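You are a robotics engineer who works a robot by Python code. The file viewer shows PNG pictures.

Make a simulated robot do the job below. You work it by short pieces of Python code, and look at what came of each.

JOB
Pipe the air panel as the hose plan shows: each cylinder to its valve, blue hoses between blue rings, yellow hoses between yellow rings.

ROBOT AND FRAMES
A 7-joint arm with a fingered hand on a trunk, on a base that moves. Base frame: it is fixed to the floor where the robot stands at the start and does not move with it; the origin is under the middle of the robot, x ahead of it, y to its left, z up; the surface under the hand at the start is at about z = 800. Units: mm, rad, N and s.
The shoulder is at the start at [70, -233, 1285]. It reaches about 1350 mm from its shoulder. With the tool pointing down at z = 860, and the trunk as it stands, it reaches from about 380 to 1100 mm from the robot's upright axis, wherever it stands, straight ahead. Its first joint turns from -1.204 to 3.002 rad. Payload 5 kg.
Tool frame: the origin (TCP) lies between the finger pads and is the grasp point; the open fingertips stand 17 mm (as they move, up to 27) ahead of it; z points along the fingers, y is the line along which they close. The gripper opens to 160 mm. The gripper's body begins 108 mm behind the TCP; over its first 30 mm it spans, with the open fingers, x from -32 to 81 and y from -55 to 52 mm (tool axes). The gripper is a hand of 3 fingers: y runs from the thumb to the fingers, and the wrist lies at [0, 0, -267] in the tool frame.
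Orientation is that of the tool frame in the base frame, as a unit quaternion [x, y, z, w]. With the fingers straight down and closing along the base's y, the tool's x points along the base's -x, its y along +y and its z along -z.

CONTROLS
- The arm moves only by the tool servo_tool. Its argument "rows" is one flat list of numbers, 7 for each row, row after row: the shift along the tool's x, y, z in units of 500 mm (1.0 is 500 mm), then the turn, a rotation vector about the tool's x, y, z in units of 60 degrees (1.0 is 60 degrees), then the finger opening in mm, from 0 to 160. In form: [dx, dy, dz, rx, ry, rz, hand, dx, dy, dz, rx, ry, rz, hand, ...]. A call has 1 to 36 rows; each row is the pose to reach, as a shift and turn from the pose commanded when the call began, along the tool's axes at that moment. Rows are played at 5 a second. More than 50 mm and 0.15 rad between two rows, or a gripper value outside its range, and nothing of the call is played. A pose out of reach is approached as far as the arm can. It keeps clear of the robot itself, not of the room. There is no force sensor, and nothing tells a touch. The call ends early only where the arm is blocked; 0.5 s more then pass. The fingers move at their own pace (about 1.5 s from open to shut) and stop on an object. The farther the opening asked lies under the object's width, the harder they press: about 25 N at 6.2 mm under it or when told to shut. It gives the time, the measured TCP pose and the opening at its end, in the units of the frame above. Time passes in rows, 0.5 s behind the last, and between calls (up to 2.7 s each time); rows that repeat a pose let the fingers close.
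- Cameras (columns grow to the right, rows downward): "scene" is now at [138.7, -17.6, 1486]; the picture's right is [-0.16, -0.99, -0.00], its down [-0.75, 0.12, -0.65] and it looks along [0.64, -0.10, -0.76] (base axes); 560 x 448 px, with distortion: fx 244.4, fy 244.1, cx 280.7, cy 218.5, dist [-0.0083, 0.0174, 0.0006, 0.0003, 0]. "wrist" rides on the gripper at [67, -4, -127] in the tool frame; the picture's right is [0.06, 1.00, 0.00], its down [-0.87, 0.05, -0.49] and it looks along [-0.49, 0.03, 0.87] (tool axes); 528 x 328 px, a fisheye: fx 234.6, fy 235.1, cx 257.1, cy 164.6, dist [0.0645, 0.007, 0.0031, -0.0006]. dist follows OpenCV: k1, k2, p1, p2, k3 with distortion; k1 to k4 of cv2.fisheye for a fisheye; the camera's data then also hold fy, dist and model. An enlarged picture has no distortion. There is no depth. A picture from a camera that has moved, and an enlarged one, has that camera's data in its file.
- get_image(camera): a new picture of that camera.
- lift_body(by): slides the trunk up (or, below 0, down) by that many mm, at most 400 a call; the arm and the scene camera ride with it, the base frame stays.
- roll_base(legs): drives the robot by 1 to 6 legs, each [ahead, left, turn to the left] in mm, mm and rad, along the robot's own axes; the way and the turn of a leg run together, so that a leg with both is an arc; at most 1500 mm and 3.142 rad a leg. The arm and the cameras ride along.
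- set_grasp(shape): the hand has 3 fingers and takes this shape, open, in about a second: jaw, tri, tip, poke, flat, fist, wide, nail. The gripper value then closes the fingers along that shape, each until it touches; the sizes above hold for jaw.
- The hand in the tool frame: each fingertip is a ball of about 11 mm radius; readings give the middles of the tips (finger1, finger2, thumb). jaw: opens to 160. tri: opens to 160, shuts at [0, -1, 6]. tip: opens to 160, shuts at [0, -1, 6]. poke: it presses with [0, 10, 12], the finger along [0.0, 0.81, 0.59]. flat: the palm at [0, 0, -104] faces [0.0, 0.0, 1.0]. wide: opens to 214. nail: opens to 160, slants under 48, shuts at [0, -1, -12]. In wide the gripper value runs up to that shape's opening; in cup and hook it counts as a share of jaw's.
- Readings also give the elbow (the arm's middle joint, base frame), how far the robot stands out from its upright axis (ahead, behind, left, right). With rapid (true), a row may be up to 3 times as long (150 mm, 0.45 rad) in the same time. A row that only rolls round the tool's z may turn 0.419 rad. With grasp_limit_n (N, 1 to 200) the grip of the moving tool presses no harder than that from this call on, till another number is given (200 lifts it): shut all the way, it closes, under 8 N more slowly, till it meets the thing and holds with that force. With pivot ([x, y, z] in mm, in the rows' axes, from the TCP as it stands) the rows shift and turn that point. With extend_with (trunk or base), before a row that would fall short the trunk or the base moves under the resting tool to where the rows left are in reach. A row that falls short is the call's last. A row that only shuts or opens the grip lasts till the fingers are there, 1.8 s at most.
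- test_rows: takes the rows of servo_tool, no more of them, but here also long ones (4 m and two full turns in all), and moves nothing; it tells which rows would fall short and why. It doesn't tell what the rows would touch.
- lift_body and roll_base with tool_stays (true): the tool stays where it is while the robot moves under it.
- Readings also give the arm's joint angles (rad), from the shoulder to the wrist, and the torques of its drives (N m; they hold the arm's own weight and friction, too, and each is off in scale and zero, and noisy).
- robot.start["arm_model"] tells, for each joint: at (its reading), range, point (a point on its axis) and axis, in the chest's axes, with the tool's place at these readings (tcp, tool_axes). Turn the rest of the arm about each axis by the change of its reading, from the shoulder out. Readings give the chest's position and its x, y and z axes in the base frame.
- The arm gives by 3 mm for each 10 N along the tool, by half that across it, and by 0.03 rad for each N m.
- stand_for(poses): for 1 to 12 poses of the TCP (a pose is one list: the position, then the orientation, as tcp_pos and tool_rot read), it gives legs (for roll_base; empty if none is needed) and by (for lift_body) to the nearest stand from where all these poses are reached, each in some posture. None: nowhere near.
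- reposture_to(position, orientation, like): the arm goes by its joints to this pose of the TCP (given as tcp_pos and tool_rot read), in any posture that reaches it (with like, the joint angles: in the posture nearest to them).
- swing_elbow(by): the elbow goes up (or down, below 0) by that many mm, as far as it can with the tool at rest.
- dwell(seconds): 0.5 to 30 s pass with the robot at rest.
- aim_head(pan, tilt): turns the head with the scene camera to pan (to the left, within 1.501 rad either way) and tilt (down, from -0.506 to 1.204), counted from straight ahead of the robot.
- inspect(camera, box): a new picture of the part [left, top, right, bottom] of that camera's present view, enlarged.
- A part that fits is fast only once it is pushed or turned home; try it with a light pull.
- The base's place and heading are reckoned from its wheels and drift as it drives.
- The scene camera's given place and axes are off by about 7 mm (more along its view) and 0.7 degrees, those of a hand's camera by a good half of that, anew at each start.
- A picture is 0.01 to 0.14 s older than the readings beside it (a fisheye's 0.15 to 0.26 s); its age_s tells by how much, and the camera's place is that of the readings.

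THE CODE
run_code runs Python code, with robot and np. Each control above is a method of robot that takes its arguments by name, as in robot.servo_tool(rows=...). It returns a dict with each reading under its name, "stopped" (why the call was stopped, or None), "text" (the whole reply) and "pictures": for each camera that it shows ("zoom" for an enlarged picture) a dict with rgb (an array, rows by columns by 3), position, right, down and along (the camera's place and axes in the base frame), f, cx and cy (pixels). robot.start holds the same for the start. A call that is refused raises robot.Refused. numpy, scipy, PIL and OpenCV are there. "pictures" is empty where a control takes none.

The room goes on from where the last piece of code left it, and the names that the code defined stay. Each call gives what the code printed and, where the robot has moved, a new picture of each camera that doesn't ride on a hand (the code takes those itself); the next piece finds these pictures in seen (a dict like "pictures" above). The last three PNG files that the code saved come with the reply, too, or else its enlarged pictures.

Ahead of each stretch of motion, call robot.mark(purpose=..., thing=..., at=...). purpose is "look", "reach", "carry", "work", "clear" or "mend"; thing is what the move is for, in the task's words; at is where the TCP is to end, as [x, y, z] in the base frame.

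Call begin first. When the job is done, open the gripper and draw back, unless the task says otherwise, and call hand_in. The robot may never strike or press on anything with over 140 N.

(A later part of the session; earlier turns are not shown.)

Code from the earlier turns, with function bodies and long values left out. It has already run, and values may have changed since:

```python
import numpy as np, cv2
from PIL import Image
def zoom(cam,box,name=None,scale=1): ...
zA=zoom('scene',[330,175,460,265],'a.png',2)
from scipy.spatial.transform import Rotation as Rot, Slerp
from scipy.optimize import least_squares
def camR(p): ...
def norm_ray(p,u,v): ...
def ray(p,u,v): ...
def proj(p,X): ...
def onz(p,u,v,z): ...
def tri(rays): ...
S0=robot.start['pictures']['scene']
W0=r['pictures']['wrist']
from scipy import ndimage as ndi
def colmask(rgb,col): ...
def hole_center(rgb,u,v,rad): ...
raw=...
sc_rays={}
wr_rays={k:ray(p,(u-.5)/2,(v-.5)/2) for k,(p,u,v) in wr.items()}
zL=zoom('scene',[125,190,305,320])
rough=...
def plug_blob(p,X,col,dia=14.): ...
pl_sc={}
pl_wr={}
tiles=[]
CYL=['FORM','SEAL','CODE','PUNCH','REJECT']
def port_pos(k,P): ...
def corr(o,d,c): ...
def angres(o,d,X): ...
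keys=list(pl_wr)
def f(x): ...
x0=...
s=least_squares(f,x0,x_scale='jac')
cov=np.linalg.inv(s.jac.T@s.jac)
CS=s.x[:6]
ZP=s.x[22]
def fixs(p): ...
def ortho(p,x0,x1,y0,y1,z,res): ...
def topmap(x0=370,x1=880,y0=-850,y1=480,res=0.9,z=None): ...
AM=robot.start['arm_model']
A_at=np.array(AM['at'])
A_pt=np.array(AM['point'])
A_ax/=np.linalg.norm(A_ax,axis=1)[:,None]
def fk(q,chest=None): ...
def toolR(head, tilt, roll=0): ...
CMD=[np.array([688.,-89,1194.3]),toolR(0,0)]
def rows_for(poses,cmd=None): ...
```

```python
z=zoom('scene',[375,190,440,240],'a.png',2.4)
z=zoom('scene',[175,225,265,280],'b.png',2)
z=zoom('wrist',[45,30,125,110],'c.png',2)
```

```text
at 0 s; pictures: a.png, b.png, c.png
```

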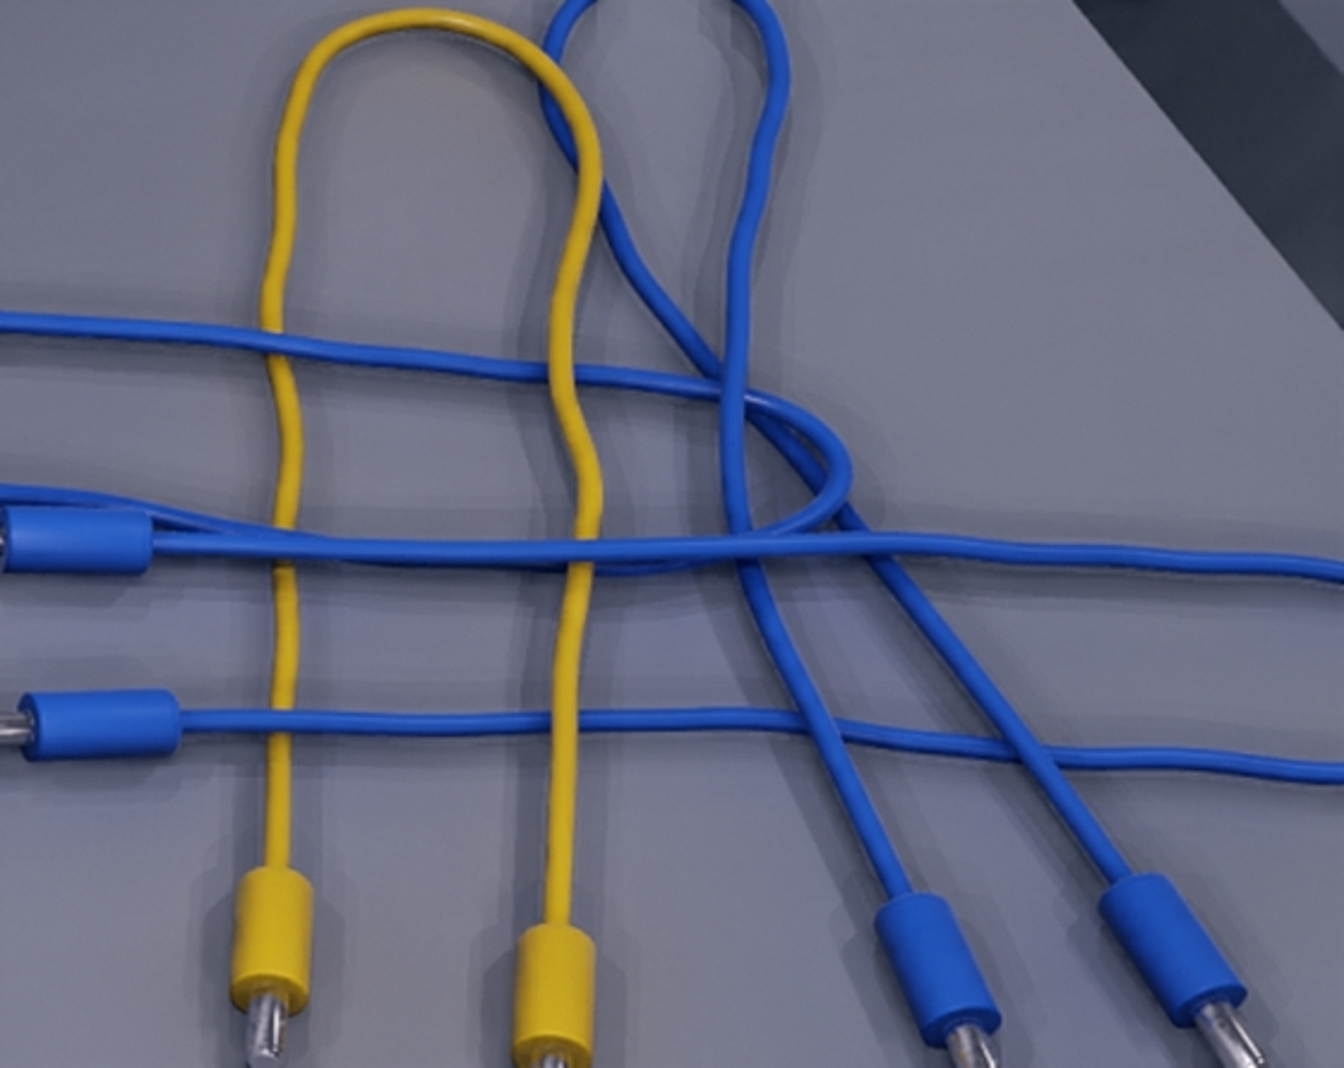

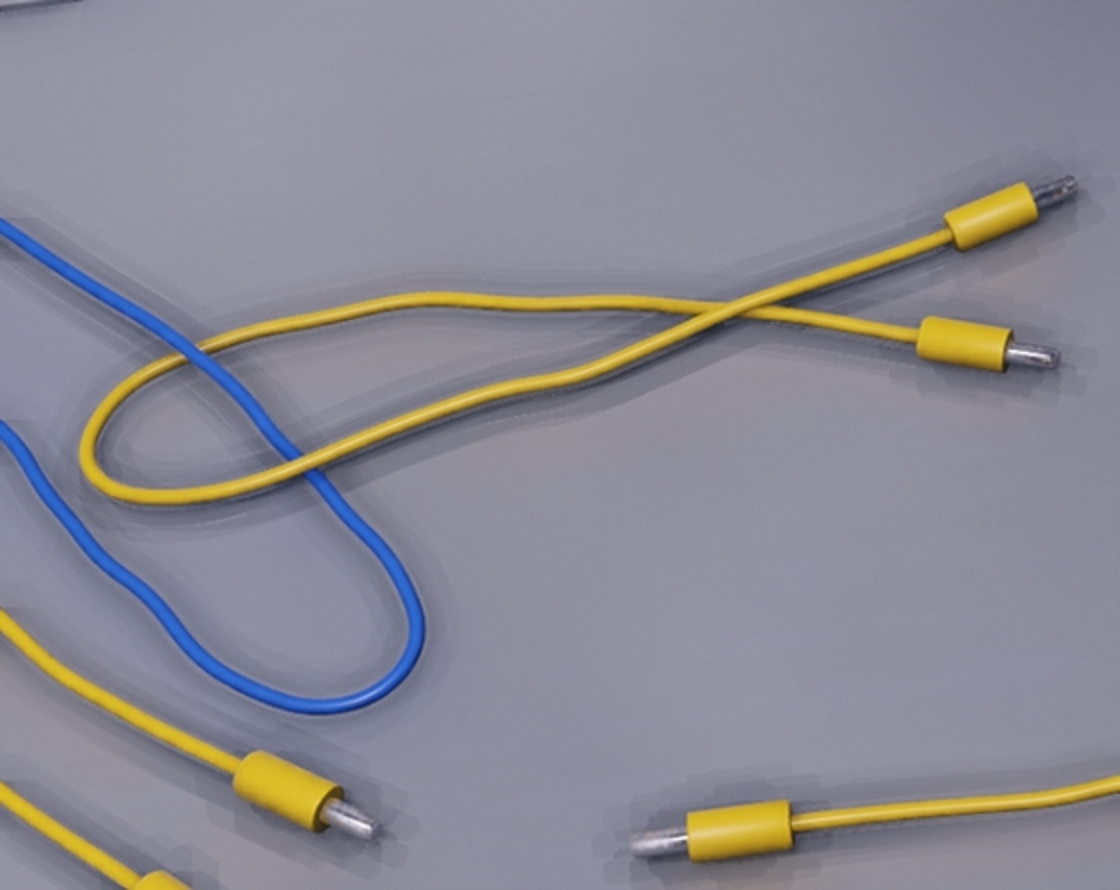

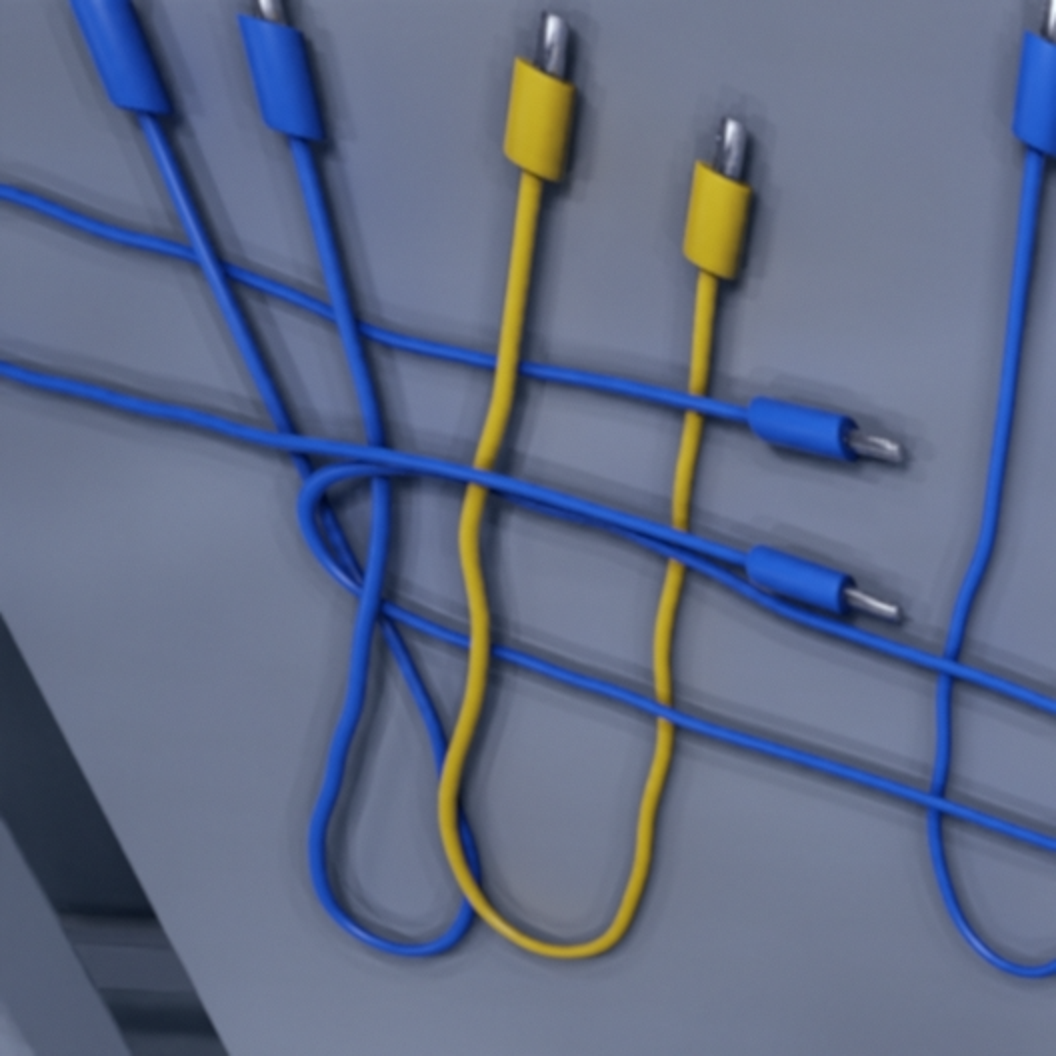

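```python
ST=dict(v=np.array([688.,-89,1194.3,0,0,0,160.]))   # x,y,z,head,tilt,roll,grip as commanded
LAST=[robot.start]
def v2pose(v): return (np.array(v[:3]),toolR(v[3],v[4],v[5]),v[6])
def V(p,head,tilt,grip,roll=0): return np.array([*p,head,tilt,roll,grip],float)
def back(v,d,up=0):
    w=np.array(v,float); w[:3]-=d*toolR(*v[3:6])[:,2]; w[2]+=up; return w
def dense(wps,blend=40,v0=None):
    W=[np.array(ST['v'] if v0 is None else v0,float)]+[np.array(w,float) for w in wps]
    def ln(a,b): return max(np.linalg.norm(b[:3]-a[:3]),np.linalg.norm(b[3:6]-a[3:6])*5.5,1e-6)
    pts=[W[0]]
    for i in range(1,len(W)-1):
        bl=blend[i-1] if hasattr(blend,'__len__') else blend
        a=W[i]+(W[i-1]-W[i])*min(0.5,bl/ln(W[i],W[i-1])); b=W[i]+(W[i+1]-W[i])*min(0.5,bl/ln(W[i],W[i+1]))
        s=pts[-1]
        pts+=[s+(a-s)*t for t in np.linspace(0,1,30)[1:]]
        pts+=[(1-t)**2*a+2*t*(1-t)*W[i]+t*t*b for t in np.linspace(0,1,30)[1:]]
    s=pts[-1]; pts+=[s+(W[-1]-s)*t for t in np.linspace(0,1,30)[1:]]
    return np.array(pts)
def plan(wps,step=42,astep=0.135,blend=40,v0=None,ease=(1,1)):
    D=dense(wps,blend,v0)
    Rs=Rot.from_matrix(np.array([toolR(*d[3:6]) for d in D]))
    dl=np.linalg.norm(np.diff(D[:,:3],axis=0),axis=1)/step; da=(Rs[:-1].inv()*Rs[1:]).magnitude()/astep
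    s=np.r_[0,np.cumsum(np.maximum(np.maximum(dl,da),1e-7))]; L=s[-1]
    n=1
    while True:
        i=np.arange(n); w=np.ones(n)
        if ease[0]: w=np.minimum(w,(i+1)/2.5)
        if ease[1]: w=np.minimum(w,(n-i)/3.2)
        if w.sum()>=L: break
        n+=1
    ss=np.cumsum(w)/w.sum()*L
    return np.array([np.interp(ss,s,D[:,j]) for j in range(7)]).T
def rows_of(vs,v0=None):
    c=v2pose(ST['v'] if v0 is None else v0)
    return rows_for([v2pose(v) for v in vs],(c[0],c[1]))
def test(vs):
    vs=list(vs)
    if len(vs)>36: vs=[vs[int(round(i))] for i in np.linspace(0,len(vs)-1,36)]
    return robot.test_rows(rows=rows_of(vs))['text']
def meas(r=None):
    r=r or LAST[0]; return np.array(r['tcp_pos']),Rot.from_quat(r['tool_rot']).as_matrix()
def play(vs,quiet=False,**kw):
    vs=list(vs)
    while vs:
        part,vs=vs[:36],vs[36:]
        r=robot.servo_tool(rows=rows_of(part),**kw); LAST[0]=r; ST['v']=np.array(part[-1])
        p,Rm=meas(); c=v2pose(ST['v'])
        e=p-c[0]; er=np.degrees(Rot.from_matrix(Rm@c[1].T).as_rotvec())
        if r['stopped'] or not quiet: print('t',r['t'],'n',len(part),'tcp',p,'err',e,er,'w',r['gripper_width'],'q',np.array(r['joint angles']),'stopped',r['stopped'])
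        if r['stopped'] or np.linalg.norm(e)>12:
            print(r['text']); raise RuntimeError('stopped')
    return r
def go(wps,kw={},**k): return play(plan(wps,**k),**kw)
def mark(pu,th,at): robot.mark(purpose=pu,thing=th,at=[float(round(x,1)) for x in at[:3]])
g=V([624,-83,806],100,35,30)
a=back(g,110)
vs=plan([a]); print(len(vs),test(vs))
mark('reach','yellow hose plug',g)
r=robot.set_grasp(shape='nail'); print(r['text'])
r=play(vs); print(r['text'])
W=robot.get_image(camera='wrist')['pictures']['wrist']
Image.fromarray(W['rgb']).resize((1056,656),Image.BICUBIC).save('a.png')
c=proj(fixs(robot.get_image(camera='scene')['pictures']['scene']),meas()[0]); print(c)
zoom('scene',[c[0]-70,c[1]-80,c[0]+70,c[1]+40],'b.png',2);
```

```text
16 every row is in reach
fingertips at the last pose, as now bent (base frame): [[547.0, -168.0, 884.0], [543.0, -144.0, 901.0], [724.0, -126.0, 894.0]]
t: 0.9
tcp_pos: [688.3, -89.0, 1193.9]
tool_rot: [0.0, 1.0, 0.001, -0.001]
gripper_width: 159.9
shape: nail
fingertips: [[15.3, 89.2, 7.5], [-14.5, 89.6, 7.2], [-0.1, -91.7, 5.2]]
joint angles: [2.182, 0.51, -1.819, 1.901, -1.461, 0.517, 1.353]
joint torques: [40.46, -10.28, 19.48, -11.38, -0.68, 0.3, -0.18]
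elbow: [491.7, -475.6, 1569.6]
trunk travel left (down, up): [-675.0, 265.0]
robot x, y, heading: [-2.1, -0.1, 0.003]
stands out: [748.0, 280.0, 280.0, 565.0]
chest position: [5.0, -3.3, 1284.8]
chest axes: [[1.0, 0.0, -0.0044], [0.0, 1.0, 0.0032], [0.0044, -0.0032, 1.0]]
head pan, tilt: [-0.155, 0.857]
t 5.2 n 16 tcp [ 634.9 -143.8  897.2] err [-0.06  1.33  1.09] [0.11 0.12 0.16] w 29.2 q [ 1.85  0.92 -2.16  2.07 -0.67  0.34 -0.57] stopped None
t: 5.2
tcp_pos: [634.9, -143.8, 897.2]
tool_rot: [0.731, -0.612, -0.232, -0.193]
gripper_width: 29.2
shape: nail
fingertips: [[15.2, 24.9, -11.9], [-14.9, 24.8, -11.3], [0.1, -27.0, -13.1]]
joint angles: [1.854, 0.92, -2.161, 2.066, -0.67, 0.339, -0.572]
joint torques: [34.35, -13.89, 20.27, -1.55, 1.05, 0.74, -0.12]
elbow: [431.1, -663.1, 1368.1]
joints allow a turn about the tool's z of: [3.665, -2.443]
trunk travel left (down, up): [-675.0, 265.0]
robot x, y, heading: [-2.1, -0.1, 0.003]
stands out: [730.0, 280.0, 280.0, 764.0]
chest position: [4.7, -6.8, 1286.4]
chest axes: [[1.0, 0.0, -0.004], [0.0, 1.0, 0.0046], [0.004, -0.0046, 1.0]]
head pan, tilt: [-0.155, 0.857]
[296.09 215.36]
at 5 s; pictures: scene, a.png, b.png
```

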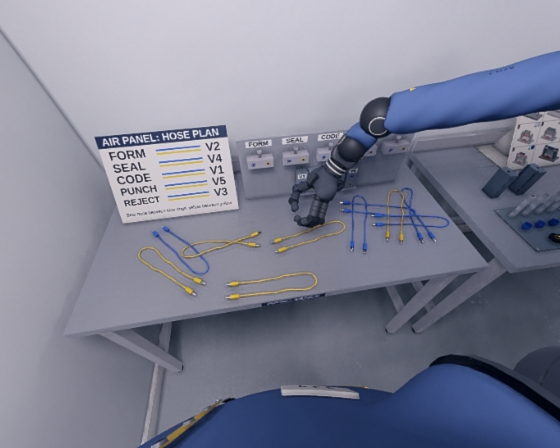

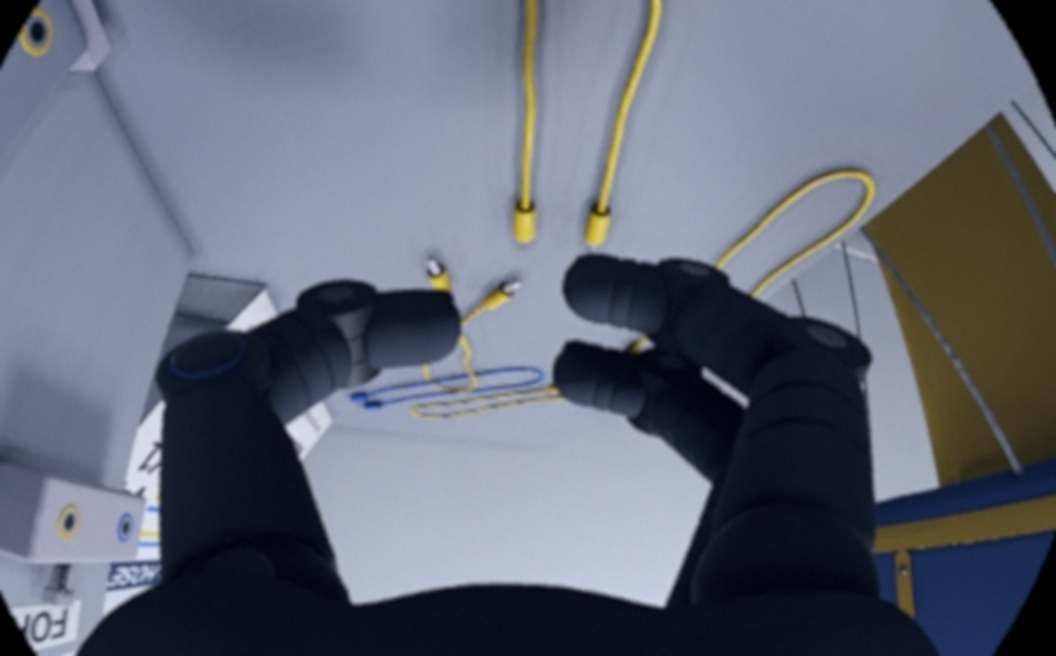

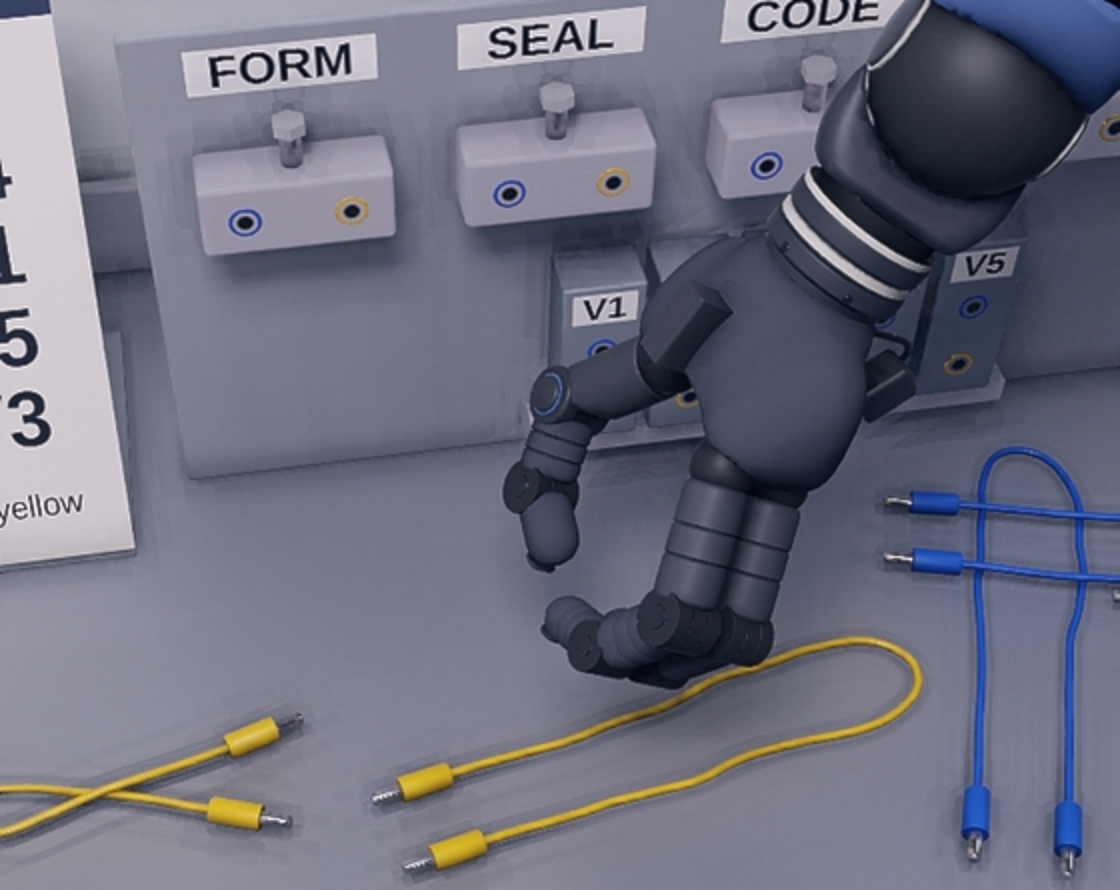

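```python
def wzoom(X,half,name=None,scale=2,W=None):
    W=W or robot.get_image(camera='wrist')['pictures']['wrist']
    c=proj(W,X); return zoom('wrist',[max(0,c[0]-half),max(0,c[1]-half),min(528,c[0]+half),min(328,c[1]+half)],name,scale)
zz1=zoom('wrist',[245,80,315,140],'a.png',2)
zoom('wrist',[170,115,340,215],'b.png',2)
zoom('scene',[285,195,335,235],'c.png',2)
print(zz1['f'],zz1['position'])
```

```text
1684.2 [ 662.  -267.9  964.5]
at 5 s; pictures: a.png, b.png, c.png
```

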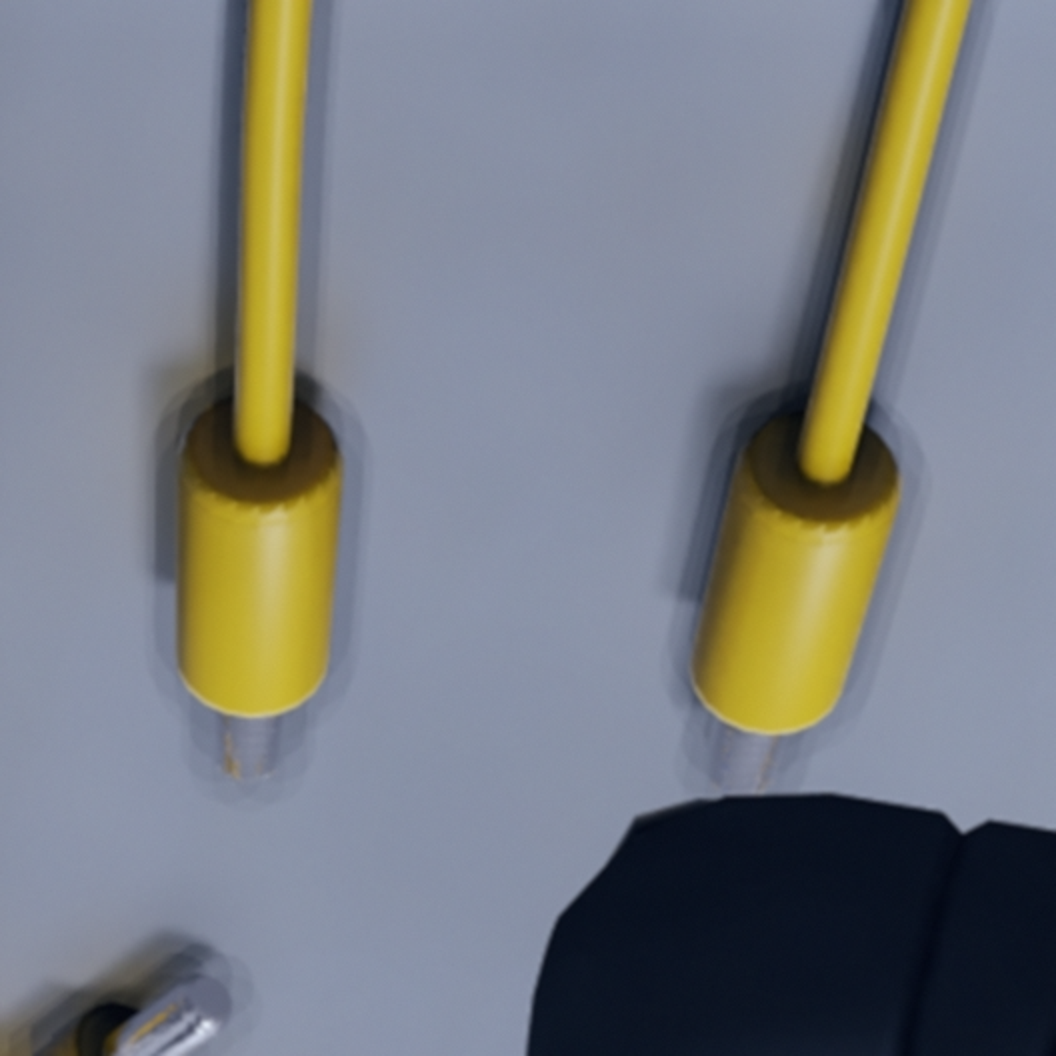

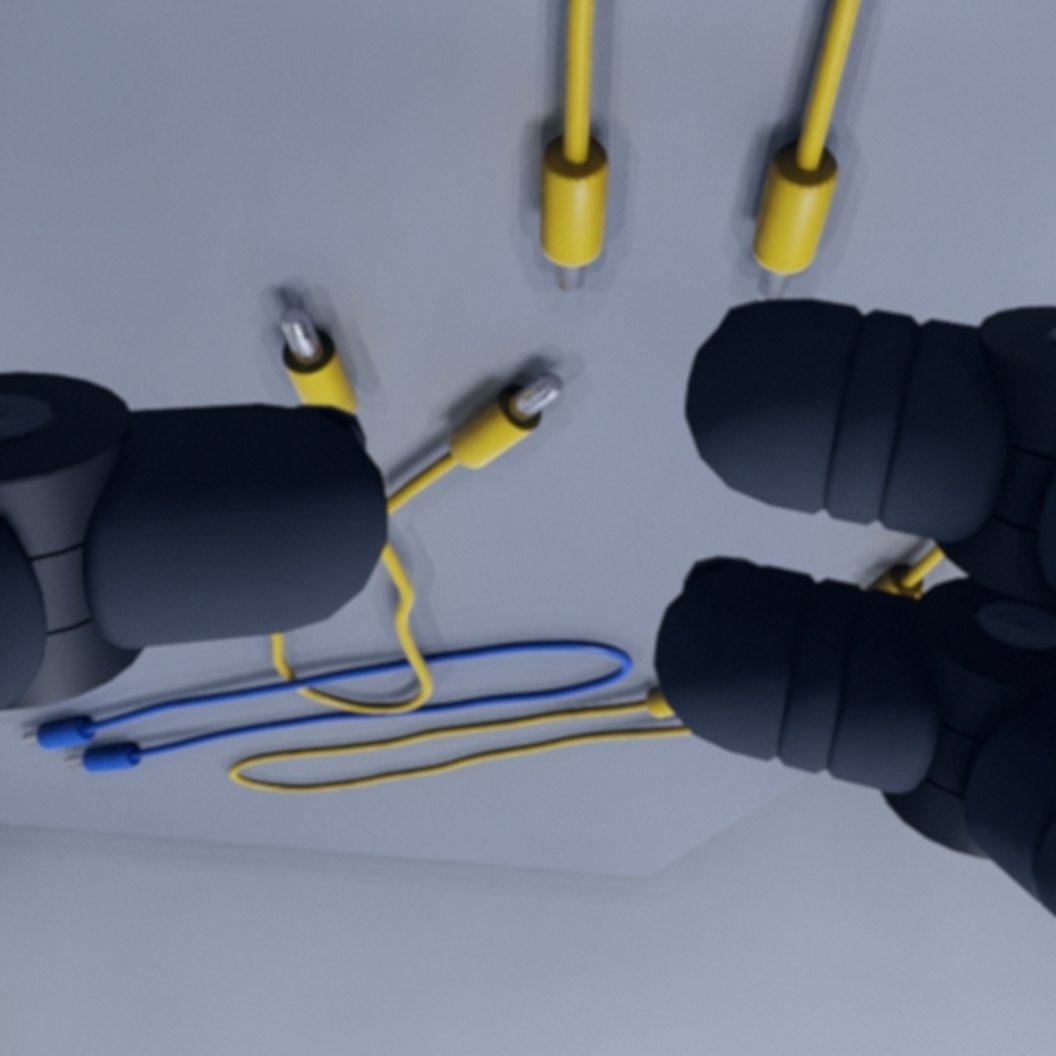

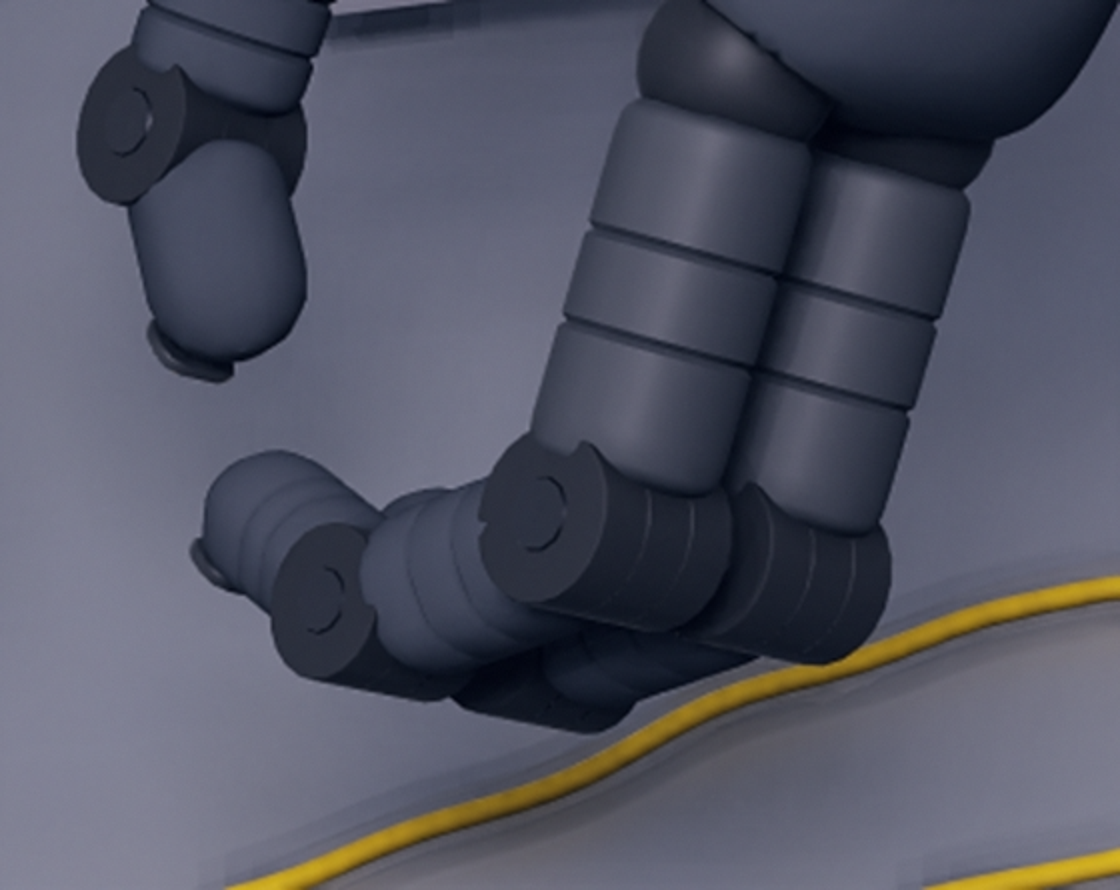

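```python
CAL=dict(w=np.zeros(6),s=np.zeros(6))   # offsets in camera axes: shift, rotvec
_R=camR(S0); CAL['s']=np.r_[_R.T@CS[:3],_R.T@CS[3:]]*0.5
def fix(p,cam,c=None):
    c=CAL[cam[0]] if c is None else c
    q=dict(p); R0=camR(p); q['position']=np.array(p['position'])+R0@c[:3]
    Rm=R0@Rot.from_rotvec(c[3:]).as_matrix(); q['right'],q['down'],q['along']=Rm.T; return q
fixs=lambda p: fix(p,'scene')
PORTS=list(raw)
PP=np.array([806,-296,0,985,885,846,48,120,24,0.])
def snap(cam): return robot.get_image(camera=cam)['pictures'][cam]
def zoomat(cam,X,full=None,half=None):
    full=full or snap(cam); h,w=full['rgb'].shape[:2]
    F=fix(full,cam); c0=camR(F).T@(np.array(X)-F['position'])
    if c0[2]<0.25*np.linalg.norm(c0): return None
    c=proj(F,X); half=half or (40 if cam=='wrist' else 44)
    if not(8<c[0]<w-8 and 8<c[1]<h-8): return None
    hh=min(half,c[0],c[1],w-c[0],h-c[1])
    return zoom(cam,[c[0]-hh,c[1]-hh*(1 if cam=='wrist' else 0.8),c[0]+hh,c[1]+hh*(1 if cam=='wrist' else 0.8)])
def rectify(p,X,half=16,res=0.125):
    s=np.arange(-half,half+res/2,res); A,B=np.meshgrid(s,s)
    pts=np.c_[np.full(A.size,X[0]),X[1]-A.ravel(),X[2]-B.ravel()]
    uv=proj(p,pts).reshape(A.shape+(2,)).astype(np.float32)
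    return cv2.remap(p['rgb'],uv[...,0],uv[...,1],cv2.INTER_CUBIC),s
def radial(im,c,res):
    yy,xx=np.mgrid[:im.shape[0],:im.shape[1]]; rr=np.hypot(xx-c[0],yy-c[1])*res
    return np.array([im[(rr>=a)&(rr<a+.25)].mean(0) for a in np.arange(0,10,.25)])
Wf=snap('wrist'); Sf=snap('scene'); tiles=[]
for cam,F in (('wrist',Wf),('scene',Sf)):
    for k in PORTS:
        X=port_pos(k,PP); z=zoomat(cam,X,F)
        if z is None: continue
        im,s=rectify(fix(z,cam),X); im=im.copy(); cv2.putText(im,cam[0]+k,(3,15),0,0.5,(255,0,0),1); tiles.append(im)
def sheet(tiles,n,name,scale=1):
    tiles=list(tiles)
    while len(tiles)%n: tiles.append(np.zeros_like(tiles[0]))
    im=Image.fromarray(np.vstack([np.hstack(tiles[i:i+n]) for i in range(0,len(tiles),n)]))
    if scale!=1: im=im.resize((int(im.width*scale),int(im.height*scale)),Image.BICUBIC)
    im.save(name)
sheet(tiles,6,'a.png',0.9)
```

```text
at 5 s; pictures: a.png
```

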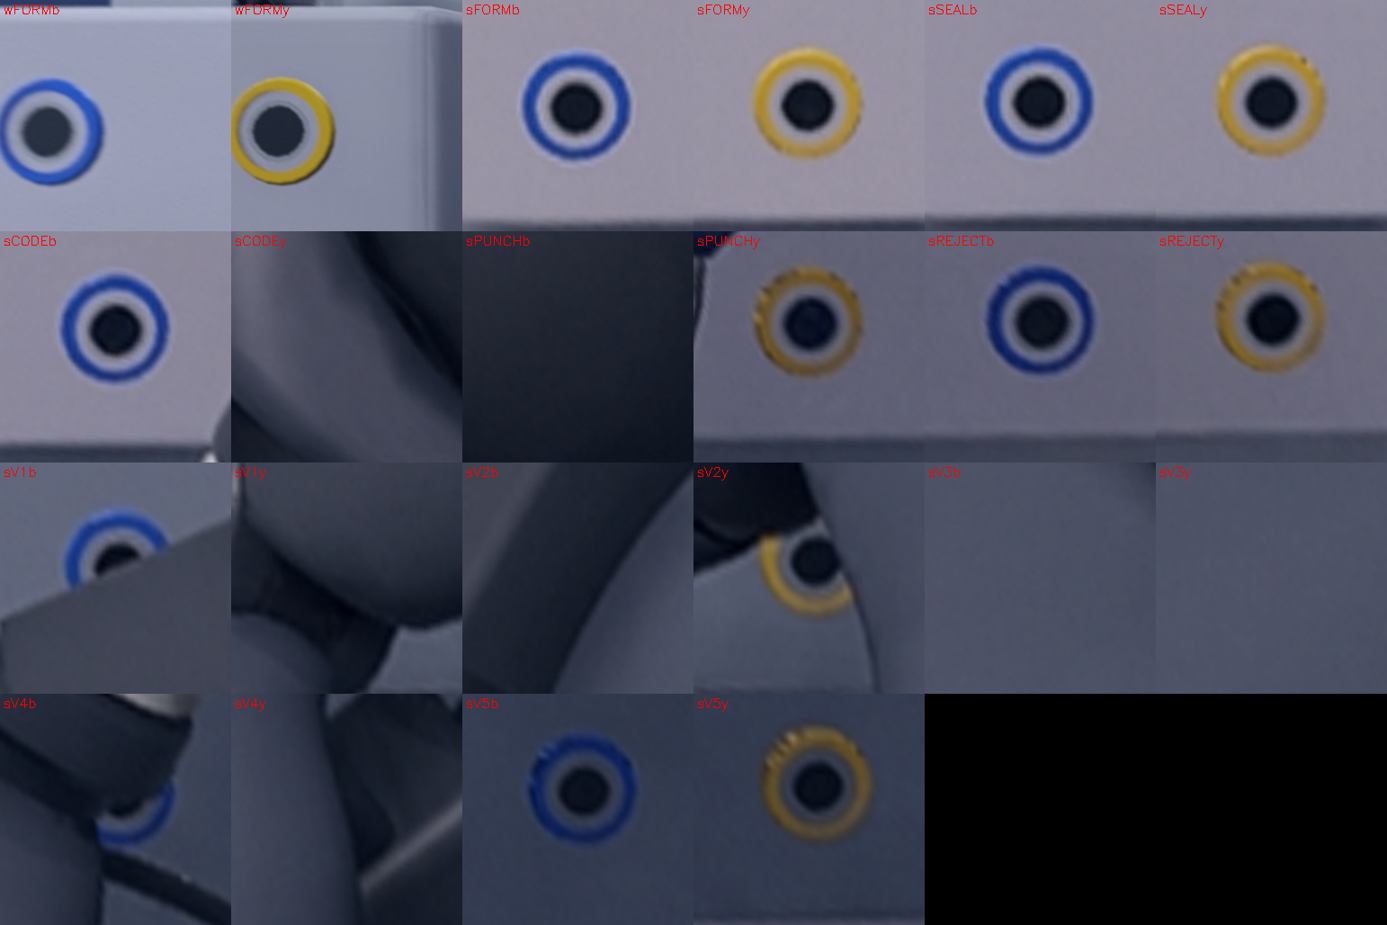

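```python
def samp(im,uv): 
    uv=np.asarray(uv,np.float32); sh=uv.shape[:-1]; u=uv.reshape(-1,2)
    if im.ndim==2: return ndi.map_coordinates(im,[u[:,1],u[:,0]],order=1,mode='nearest').reshape(sh)
    return np.stack([samp(im[...,c],uv) for c in range(3)],-1)
def find_ring(pf,X,col,half=18,res=0.125,dbg=None):
    """pf: corrected picture. returns centre (3D on the plane x=X[0]), hole radius, ring radius, share of edge seen"""
    im,s=rectify(pf,X,half,res); g=im.astype(np.float32).mean(-1); cm=colmask(im,col).astype(np.float32)
    n=int(8.5/res); yy,xx=np.mgrid[-n:n+1,-n:n+1]; rr=np.hypot(xx,yy)*res
    k=((rr>5.9)&(rr<7.2)).astype(np.float32); k/=k.sum()
    k2=(((rr>3.9)&(rr<5.2))|((rr>7.8)&(rr<8.5))).astype(np.float32); k2/=k2.sum()
    k3=(rr<3.1).astype(np.float32);k3/=k3.sum(); k4=((rr>3.9)&(rr<5.2)).astype(np.float32);k4/=k4.sum()
    lg=np.log(g+15)
    sc=cv2.filter2D(cm,-1,k-k2,borderType=cv2.BORDER_REPLICATE)+0.3*cv2.filter2D(lg,-1,k4-k3,borderType=cv2.BORDER_REPLICATE)
    cy,cx=np.unravel_index(np.argmax(sc),sc.shape); c=np.array([cx,cy],float)
    th=np.linspace(0,2*np.pi,72,endpoint=False); U=np.c_[np.cos(th),np.sin(th)]
    gs=ndi.gaussian_filter(g,1); cs=ndi.gaussian_filter(cm,1)
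    out={}
    for nm,img,r0,sg,thr in(('h',gs,3.5,1,12),('o',cs,7.5,-1,0.3)):
        rs=np.arange(r0-1.1,r0+1.1,0.05); P=samp(img,c+U[:,None]*rs[None,:,None]/res)*sg
        lo=P[:,:8].mean(1);hi=P[:,-8:].mean(1); con=hi-lo
        ok=con>max(thr,0.55*np.percentile(con,85))
        ringc=samp(cs,c+U*6.6/res); ok&=ringc>0.5*np.percentile(ringc,90)
        if nm=='o': ok&=samp(gs,c+U*8.6/res)>0.6*np.percentile(samp(gs,c+U*8.6/res),85)
        fr=np.clip((P-lo[:,None])/np.maximum(con[:,None],1e-6),0,1); re=rs[-1]+0.025-fr.sum(1)*0.05
        pts=(c*res+U*re[:,None])[ok]
        if len(pts)<14: out[nm]=None; continue
        f=least_squares(lambda x:np.linalg.norm(pts-x[:2],axis=1)-x[2],np.r_[c*res,r0],loss='soft_l1',f_scale=0.08)
        out[nm]=(np.array([X[0],X[1]-(f.x[0]-half),X[2]-(f.x[1]-half)]),f.x[2],len(pts)/72,float(np.sqrt(np.mean(f.fun**2))),pts)
    if dbg is not None:
        im=im.copy()
        for o in out.values():
            if o:
                for q in o[4]: cv2.circle(im,(int(round(q[0]/res)),int(round(q[1]/res))),1,(255,0,0),-1)
        dbg.append(im)
    return out
OBS=[]   # port sightings
def see_ports(cam,keys=None,store=True,dbg=None,minshare=0.75,verbose=True):
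    F=snap(cam); res={}
    for k in keys or PORTS:
        X=PORT(k); z=zoomat(cam,X,F)
        if z is None: continue
        zf=fix(z,cam); o=find_ring(zf,X,k[-1],dbg=dbg)
        h=o['h']
        if h is None or h[2]<minshare or h[3]>0.2 or not 3<h[1]<4.1: continue
        d=camR(zf).T@(h[0]-zf['position']); dist=np.linalg.norm(d)
        rec=dict(cam=cam[0],k=k,pos=np.array(z['position']),R=camR(z),d=d/dist,t=LAST[0]['t'],hr=h[1]/dist,orr=(o['o'][1]/dist if o['o'] and o['o'][2]>0.6 else None),tcp=meas()[0])
        if store: OBS.append(rec)
        res[k]=o
        if verbose: print(cam[0],k,'d',h[0]-X,'r %.2f share %.2f rms %.2f'%h[1:4],('ring',o['o'][0]-X,round(o['o'][1],2),round(o['o'][2],2)) if o['o'] else '', 'dist %.0f'%dist)
    return res
PORT=lambda k: port_pos(k,PP)
for k,(o,d) in sc_rays.items(): OBS.append(dict(cam='s',k=k,pos=np.array(S0['position']),R=camR(S0),d=camR(S0).T@d,t=0,hr=None,orr=None))
for k,(o,d) in wr_rays.items(): OBS.append(dict(cam='w',k=k,pos=np.array(W0['position']),R=camR(W0),d=camR(W0).T@d,t=0,hr=None,orr=None))
dbg=[]
see_ports('wrist',dbg=dbg);see_ports('scene',dbg=dbg)
# plug fit
PR,PL,PIN=6.0,24.0,14.0
def axis(hd,el): 
    h,e=np.radians([hd,el]); return np.array([np.cos(h)*np.cos(e),np.sin(h)*np.cos(e),np.sin(e)])
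def sil_points(cam_pos,c,a,r,L,n=10):
    """3D points on the outline of a cylinder as seen from cam_pos"""
    v=cam_pos-c; vp=v-a*(v@a); D=np.linalg.norm(vp); e1=vp/D; e2=np.cross(a,e1)
    ph=np.arccos(min(0.999,r/D)); pts=[]
    cir=lambda s,t: c+a*s+r*(np.cos(t)*e1+np.sin(t)*e2)
    for sg in(1,-1):
        for s in np.linspace(-L/2+1.2,L/2-1.2,n+4): pts.append(cir(s,sg*ph))
    for s in(L/2,-L/2):
        facing=(v@a-s)*np.sign(s)>0
        ts=np.linspace(ph+0.25,2*np.pi-ph-0.25,n+4) if facing else np.linspace(-ph+0.25,ph-0.25,n+4)
        for t in ts: pts.append(cir(s,t))
    return np.array(pts)
def plug_edges(pf,c,a,col,r,L,rng,cache):
    if 'cm' not in cache:
        cache['cm']=ndi.gaussian_filter(colmask(pf['rgb'],col),0.7); cache['g']=pf['rgb'].astype(float).mean(-1)
        A=pf['rgb'].astype(float); cache['ch']=ndi.gaussian_filter(((A[...,0]+A[...,1])/2-A[...,2])*(1 if col=='y' else -1),0.7)
    cm,g=cache['cm'],cache['g']
    P3=sil_points(pf['position'],c,a,r,L); uv=proj(pf,P3); n=len(P3)//4; ctr=proj(pf,c)
    N=np.zeros_like(uv)
    for i in range(4):
        t=np.gradient(uv[i*n:(i+1)*n],axis=0); nn=np.c_[t[:,1],-t[:,0]]; nn/=np.linalg.norm(nn,axis=1)[:,None]+1e-9
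        N[i*n:(i+1)*n]=nn*np.sign(((uv[i*n:(i+1)*n]-ctr)*nn).sum(1))[:,None]
    s=pf['f']/((c-pf['position'])@camR(pf)[:,2]); rp=max(3,rng*s); ds=np.linspace(-rp,rp,41)
    Q=uv[:,None]+N[:,None]*ds[None,:,None]; P=samp(cm,Q); G=samp(g,Q)
    hi=P[:,:5].mean(1); lo=P[:,-5:].mean(1); con=hi-lo
    ok=(con>0.3)&(lo<(0.15 if col=='y' else 0.62))&(hi>(0.3 if col=='y' else 0.6))
    ok&=G[:,-5:].mean(1)>cache.get('dark',45)
    H,Wd=cm.shape; ok&=(Q[:,:,0].min(1)>0)&(Q[:,:,1].min(1)>0)&(Q[:,:,0].max(1)<Wd-1)&(Q[:,:,1].max(1)<H-1)
    fr=np.clip(((P-lo[:,None])/np.maximum(con[:,None],1e-6)-0.25)*2,0,1); off=-rp+(fr.sum(1)-0.5)*(ds[1]-ds[0])
    return uv+N*off[:,None],N,ok,s
def fit_plug(pics,x0,col,prior=None,free_dims=False,rngs=(4,3,2,1.5,1.2,1.0),dark=45):
    """x: centre(3), heading, elevation [, r, L]. prior: (x, sigma)"""
    x=np.array(list(x0)+([PR,PL] if free_dims and len(x0)==5 else []),float); caches=[{'dark':dark} for _ in pics]
    dims=lambda x:(x[5],x[6]) if free_dims else (PR,PL)
    for rg in rngs:
        E=[plug_edges(p,x[:3],axis(*x[3:5]),col,*dims(x),rg,ca) for p,ca in zip(pics,caches)]
        xs=x.copy()
        def f(x):
            r=[]
            for p,(q,N,ok,s) in zip(pics,E):
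                uv=proj(p,sil_points(p['position'],x[:3],axis(*x[3:5]),*dims(x)))
                r.append((((uv-q)*N).sum(1)/max(0.6,0.1*s))[ok])
            r.append((x-xs)/30)
            if prior is not None: r.append(((x[:5]-prior[0])/prior[1]))
            return np.concatenate(r)
        so=least_squares(f,x,loss='soft_l1',f_scale=1.5); x=so.x
    sd=np.sqrt(np.diag(np.linalg.inv(so.jac.T@so.jac)))
    return x,dict(E=E,sd=sd,n=[int(e[2].sum()) for e in E],rms=float(np.sqrt(np.mean(so.fun**2))))
def draw_plug(p,x,E=None,half=30,size=400,extra=()):
    a=axis(*x[3:5]); c=x[:3]; s=p['f']/((c-p['position'])@camR(p)[:,2]); ctr=proj(p,c+a*5); k=size/(2*half*s)
    M=np.array([[k,0,size/2-k*ctr[0]],[0,k,size/2-k*ctr[1]]]); im=cv2.warpAffine(p['rgb'],M,(size,size),flags=cv2.INTER_CUBIC)
    T=lambda uv: tuple(int(round(t)) for t in M@np.r_[uv,1])
    for q in proj(p,sil_points(p['position'],c,a,PR,PL)): cv2.circle(im,T(q),1,(255,0,0),-1)
    if E is not None:
        for q in E[0][E[2]]: cv2.circle(im,T(q),1,(0,255,0),-1)
    cv2.drawMarker(im,T(proj(p,c+a*(PL/2+PIN))),(255,0,255),0,7)
    for X in extra: cv2.drawMarker(im,T(proj(p,X)),(0,255,255),0,7)
    return im
POBS=[]; tiles=[]
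for nm,X in(('Y3a',[624,-83,803]),('Y3b',[585,-92,803]),('Y2a',[662,-5,803]),('Y2b',[621,6,803])):
    hd={'Y3a':100,'Y3b':100,'Y2a':-72,'Y2b':-112}[nm]
    for cam in('wrist','scene'):
        z=zoomat(cam,X); zf=fix(z,cam)
        b=plug_blob(zf,np.array(X),'y',12); X1=onz(zf,*b[0],803)
        x,inf=fit_plug([zf],[*X1,hd,0],'y',prior=(np.r_[X1,hd,0],np.array([50,50,0.01,50,0.5])),free_dims=True)
        print(nm,cam,x,inf['n'],inf['rms']); tiles.append(draw_plug(zf,x,inf['E'][0],size=330))
        POBS.append(dict(cam=cam[0],k=nm,pos=np.array(z['position']),R=camR(z),d=camR(zf).T@(x[:3]-zf['position'])/np.linalg.norm(x[:3]-zf['position']),t=5))
sheet(tiles,4,'a.png')
```

```text
w FORMb d [ 0.    9.46 -2.28] r 3.51 share 1.00 rms 0.03 ('ring', array([ 0.  ,  9.22, -2.27]), np.float64(7.34), 1.0) dist 285
w FORMy d [ 0.    9.44 -2.16] r 3.56 share 1.00 rms 0.04 ('ring', array([ 0.  ,  9.14, -2.13]), np.float64(7.34), 1.0) dist 245
s FORMb d [0.   0.2  1.04] r 3.56 share 1.00 rms 0.03 ('ring', array([0.  , 0.2 , 1.21]), np.float64(7.32), 1.0) dist 834
s FORMy d [0.   0.15 1.38] r 3.53 share 1.00 rms 0.05 ('ring', array([0.  , 0.17, 1.53]), np.float64(7.42), 1.0) dist 835
s SEALb d [0.   0.1  1.83] r 3.55 share 1.00 rms 0.05 ('ring', array([0.  , 0.13, 1.92]), np.float64(7.32), 1.0) dist 843
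s SEALy d [ 0.   -0.01  1.79] r 3.53 share 1.00 rms 0.04 ('ring', array([0.  , 0.02, 1.92]), np.float64(7.43), 1.0) dist 852
s CODEb d [ 0.   -0.02  2.28] r 3.54 share 1.00 rms 0.05 ('ring', array([0.  , 0.04, 2.42]), np.float64(7.32), 1.0) dist 870
s PUNCHy d [ 0.   -0.19  3.17] r 3.63 share 0.78 rms 0.03 ('ring', array([ 0.  , -0.04,  3.36]), np.float64(7.41), 0.78) dist 932
s REJECTb d [ 0.   -0.26  3.43] r 3.62 share 1.00 rms 0.04 ('ring', array([ 0.  , -0.16,  3.56]), np.float64(7.32), 1.0) dist 967
s REJECTy d [ 0.   -0.22  3.78] r 3.56 share 0.78 rms 0.04 ('ring', array([ 0.  , -0.01,  4.01]), np.float64(7.43), 0.78) dist 992
s V5b d [ 0.   -0.83  2.53] r 3.43 share 1.00 rms 0.07 ('ring', array([ 0.  , -0.73,  2.67]), np.float64(7.44), 1.0) dist 970
s V5y d [ 0.   -1.27  3.16] r 3.39 share 0.76 rms 0.06 ('ring', array([ 0.  , -1.16,  3.38]), np.float64(7.55), 0.74) dist 994
Y3a wrist [616.49 -71.37 803.   102.74  -0.16   5.72  22.39] [48] 0.47102815017157906
Y3a scene [619.78 -81.62 803.   102.89  -0.04   5.68  22.77] [52] 0.4677328095653685
Y3b wrist [577.65 -80.18 803.   102.86  -0.25   5.76  22.41] [48] 0.43587382072022235
Y3b scene [580.65 -90.55 803.   102.86  -0.04   5.72  22.66] [52] 0.4744994407563801
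Y2a wrist [655.61   4.91 803.   -71.65   0.01   5.46  21.41] [26] 0.22214240806272983
Y2a scene [658.42  -5.07 803.   -70.85  -0.21   5.72  23.45] [52] 0.31265076989272106
Y2b wrist [ 615.17   17.43  803.   -112.31   -0.07    5.13   17.12] [44] 0.8279537142842548
Y2b scene [ 616.77    6.27  803.   -110.44   -0.03    5.72   22.15] [52] 0.4427542655471525
at 5 s; pictures: a.png
```

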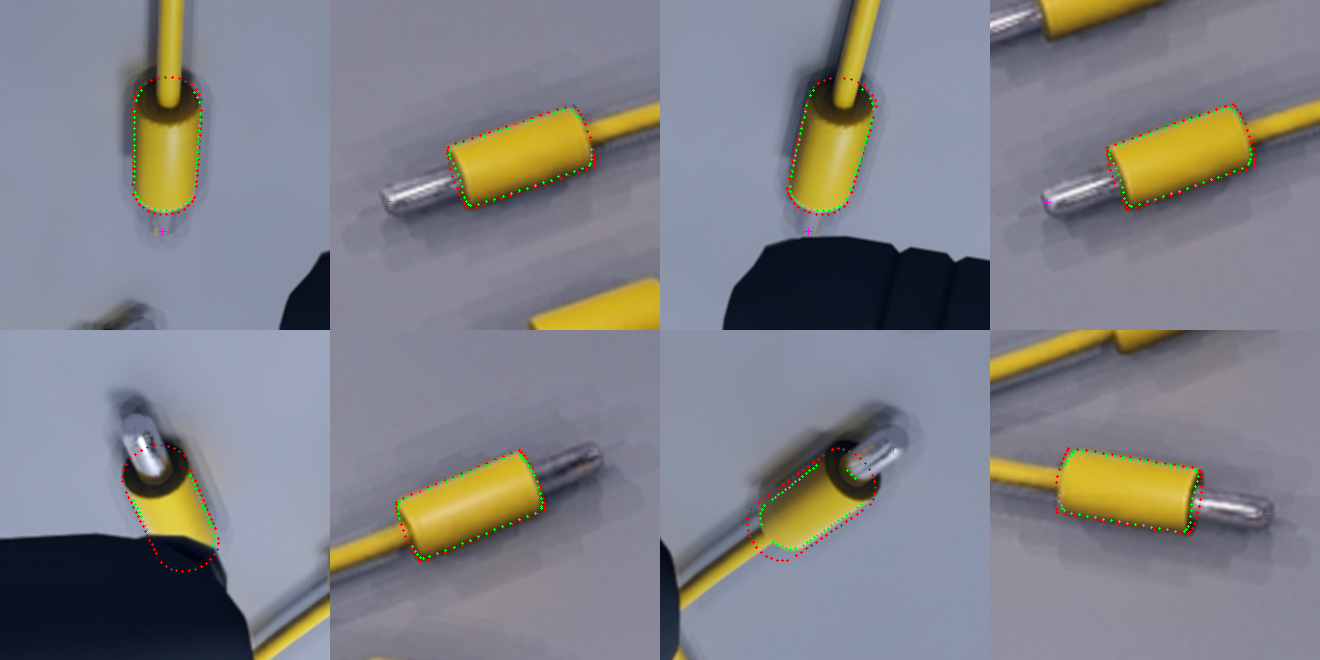

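```python
PR,PL=5.75,22.8
for k in pl_wr:
    if k[:2] in('Y2','Y3','B1','B5','Y5','B2','B4'):
        POBS.append(dict(cam='w',k=k,pos=np.array(W0['position']),R=camR(W0),d=camR(W0).T@pl_wr[k][1],t=0))
        POBS.append(dict(cam='s',k=k,pos=np.array(S0['position']),R=camR(S0),d=camR(S0).T@pl_sc[k][1],t=0))
POBS=[o for o in POBS if not(o['cam']=='w' and o['t']==5 and o['k'][:2]=='Y2')]
ZP=803.
def calibrate(verbose=True,sp=0.35,sr=0.0012):
    global PP,ZP
    views=sorted({(o['cam'],o['t']) for o in OBS+POBS}); vi={v:i for i,v in enumerate(views)}
    pk=sorted({o['k'] for o in POBS}); pi={k:i for i,k in enumerate(pk)}
    XY0=[]
    for k in pk:
        o=[o for o in POBS if o['k']==k][0]; d=o['R']@o['d']; XY0.append((o['pos']+d*(ZP-o['pos'][2])/d[2])[:2])
    nv=len(views)
    def f(x):
        c={'s':x[:6],'w':x[6:12]};P=x[12:22];zp=x[22];vv=x[23:23+6*nv].reshape(-1,6);XY=x[23+6*nv:].reshape(-1,2)
        r=[c['s'][:3]/[4,4,7],c['s'][3:]/0.008,c['w'][:3]/[2.5,2.5,4],c['w'][3:]/0.005,(vv[:,:3]/sp).ravel(),(vv[:,3:]/sr).ravel(),[P[9]/1.0]]
        Rc=[Rot.from_rotvec(c[v[0]][3:]+vv[i,3:]).as_matrix() for i,v in enumerate(views)]
        for o in OBS+POBS:
            i=vi[(o['cam'],o['t'])]; isport='hr' in o
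            X=port_pos(o['k'],P) if isport else np.r_[XY[pi[o['k']]],zp]
            v=Rc[i].T@(o['R'].T@(X-o['pos'])-c[o['cam']][:3]-vv[i,:3]); n=np.linalg.norm(v)
            sg=(0.0012 if o['cam']=='w' else 0.0004) if o['t']==0 else 0.0003
            if not isport: sg=max(sg,0.0006)*1.3
            r.append((v/n-o['d'])/sg)
        return np.concatenate(r)
    x0=np.r_[CAL['s'],CAL['w'],PP,ZP,np.zeros(6*nv),np.ravel(XY0)]
    s=least_squares(f,x0,x_scale='jac',loss='soft_l1',f_scale=2)
    sd=np.sqrt(np.diag(np.linalg.inv(s.jac.T@s.jac)))
    CAL['s'],CAL['w'],PP,ZP=s.x[:6],s.x[6:12],s.x[12:22],s.x[22]
    if verbose:
        with np.printoptions(precision=4):
            print('cost',s.cost,len(s.fun));print('s',CAL['s'],sd[:6]);print('w',CAL['w'],sd[6:12]);print('PP',PP,sd[12:22]);print('ZP',ZP,sd[22])
            for v,q in list(zip(views,s.x[23:23+6*nv].reshape(-1,6)))[-8:]: print(v,q)
    return dict(zip(pk,s.x[23+6*nv:].reshape(-1,2)))
PXY=calibrate(); print(PXY)
```

```text
cost 13.475425346777111 301
s [ 1.6873  5.9475  4.2404  0.004  -0.0032  0.0126] [2.3019 3.009  2.4063 0.0029 0.0028 0.0029]
w [ 1.0081  0.5233 -9.6431 -0.0004  0.0001 -0.0008] [1.0227 2.0366 2.154  0.0018 0.0023 0.0032]
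PP [ 804.5165 -296.6121   -0.0042  987.5333  887.6573  849.6462   47.952   119.8198   23.9692   -0.0189] [1.2869 1.2598 0.0038 2.7822 2.8253 2.8592 0.1422 0.3108 0.0914 0.3346]
ZP 808.4299885855197 2.8070406140099755
('s', 0) [-0.0068  0.0361 -0.0146  0.0001  0.      0.0003]
('s', 5) [-0.0061 -0.0217 -0.0118  0.0002 -0.0001 -0.0001]
('s', 5.2) [ 0.0255  0.0222  0.0366 -0.0002  0.      0.    ]
('w', 0) [ 0.0414 -0.0048  0.0017  0.0003  0.0001 -0.0001]
('w', 5) [ 0.0165  0.011  -0.0068 -0.      0.      0.0001]
('w', 5.2) [-0.0386  0.004  -0.0422 -0.0003 -0.0002 -0.    ]
{'B1a': array([717.64, 334.53]), 'B1b': array([734.19, 302.26]), 'B2a': array([ 746.86, -368.22]), 'B2b': array([ 707.16, -355.85]), 'B4a': array([ 665.43, -463.69]), 'B4b': array([ 623.75, -446.64]), 'B5a': array([ 552.37, -557.25]), 'B5b': array([ 549.38, -596.81]), 'Y2a': array([656.3 ,  -4.38]), 'Y2b': array([615.35,   6.88]), 'Y3a': array([617.47, -80.76]), 'Y3b': array([578.76, -89.5 ]), 'Y5a': array([ 576.93, -454.1 ]), 'Y5b': array([ 557.88, -493.68])}
at 5 s; pictures: none, as the robot has not moved
```

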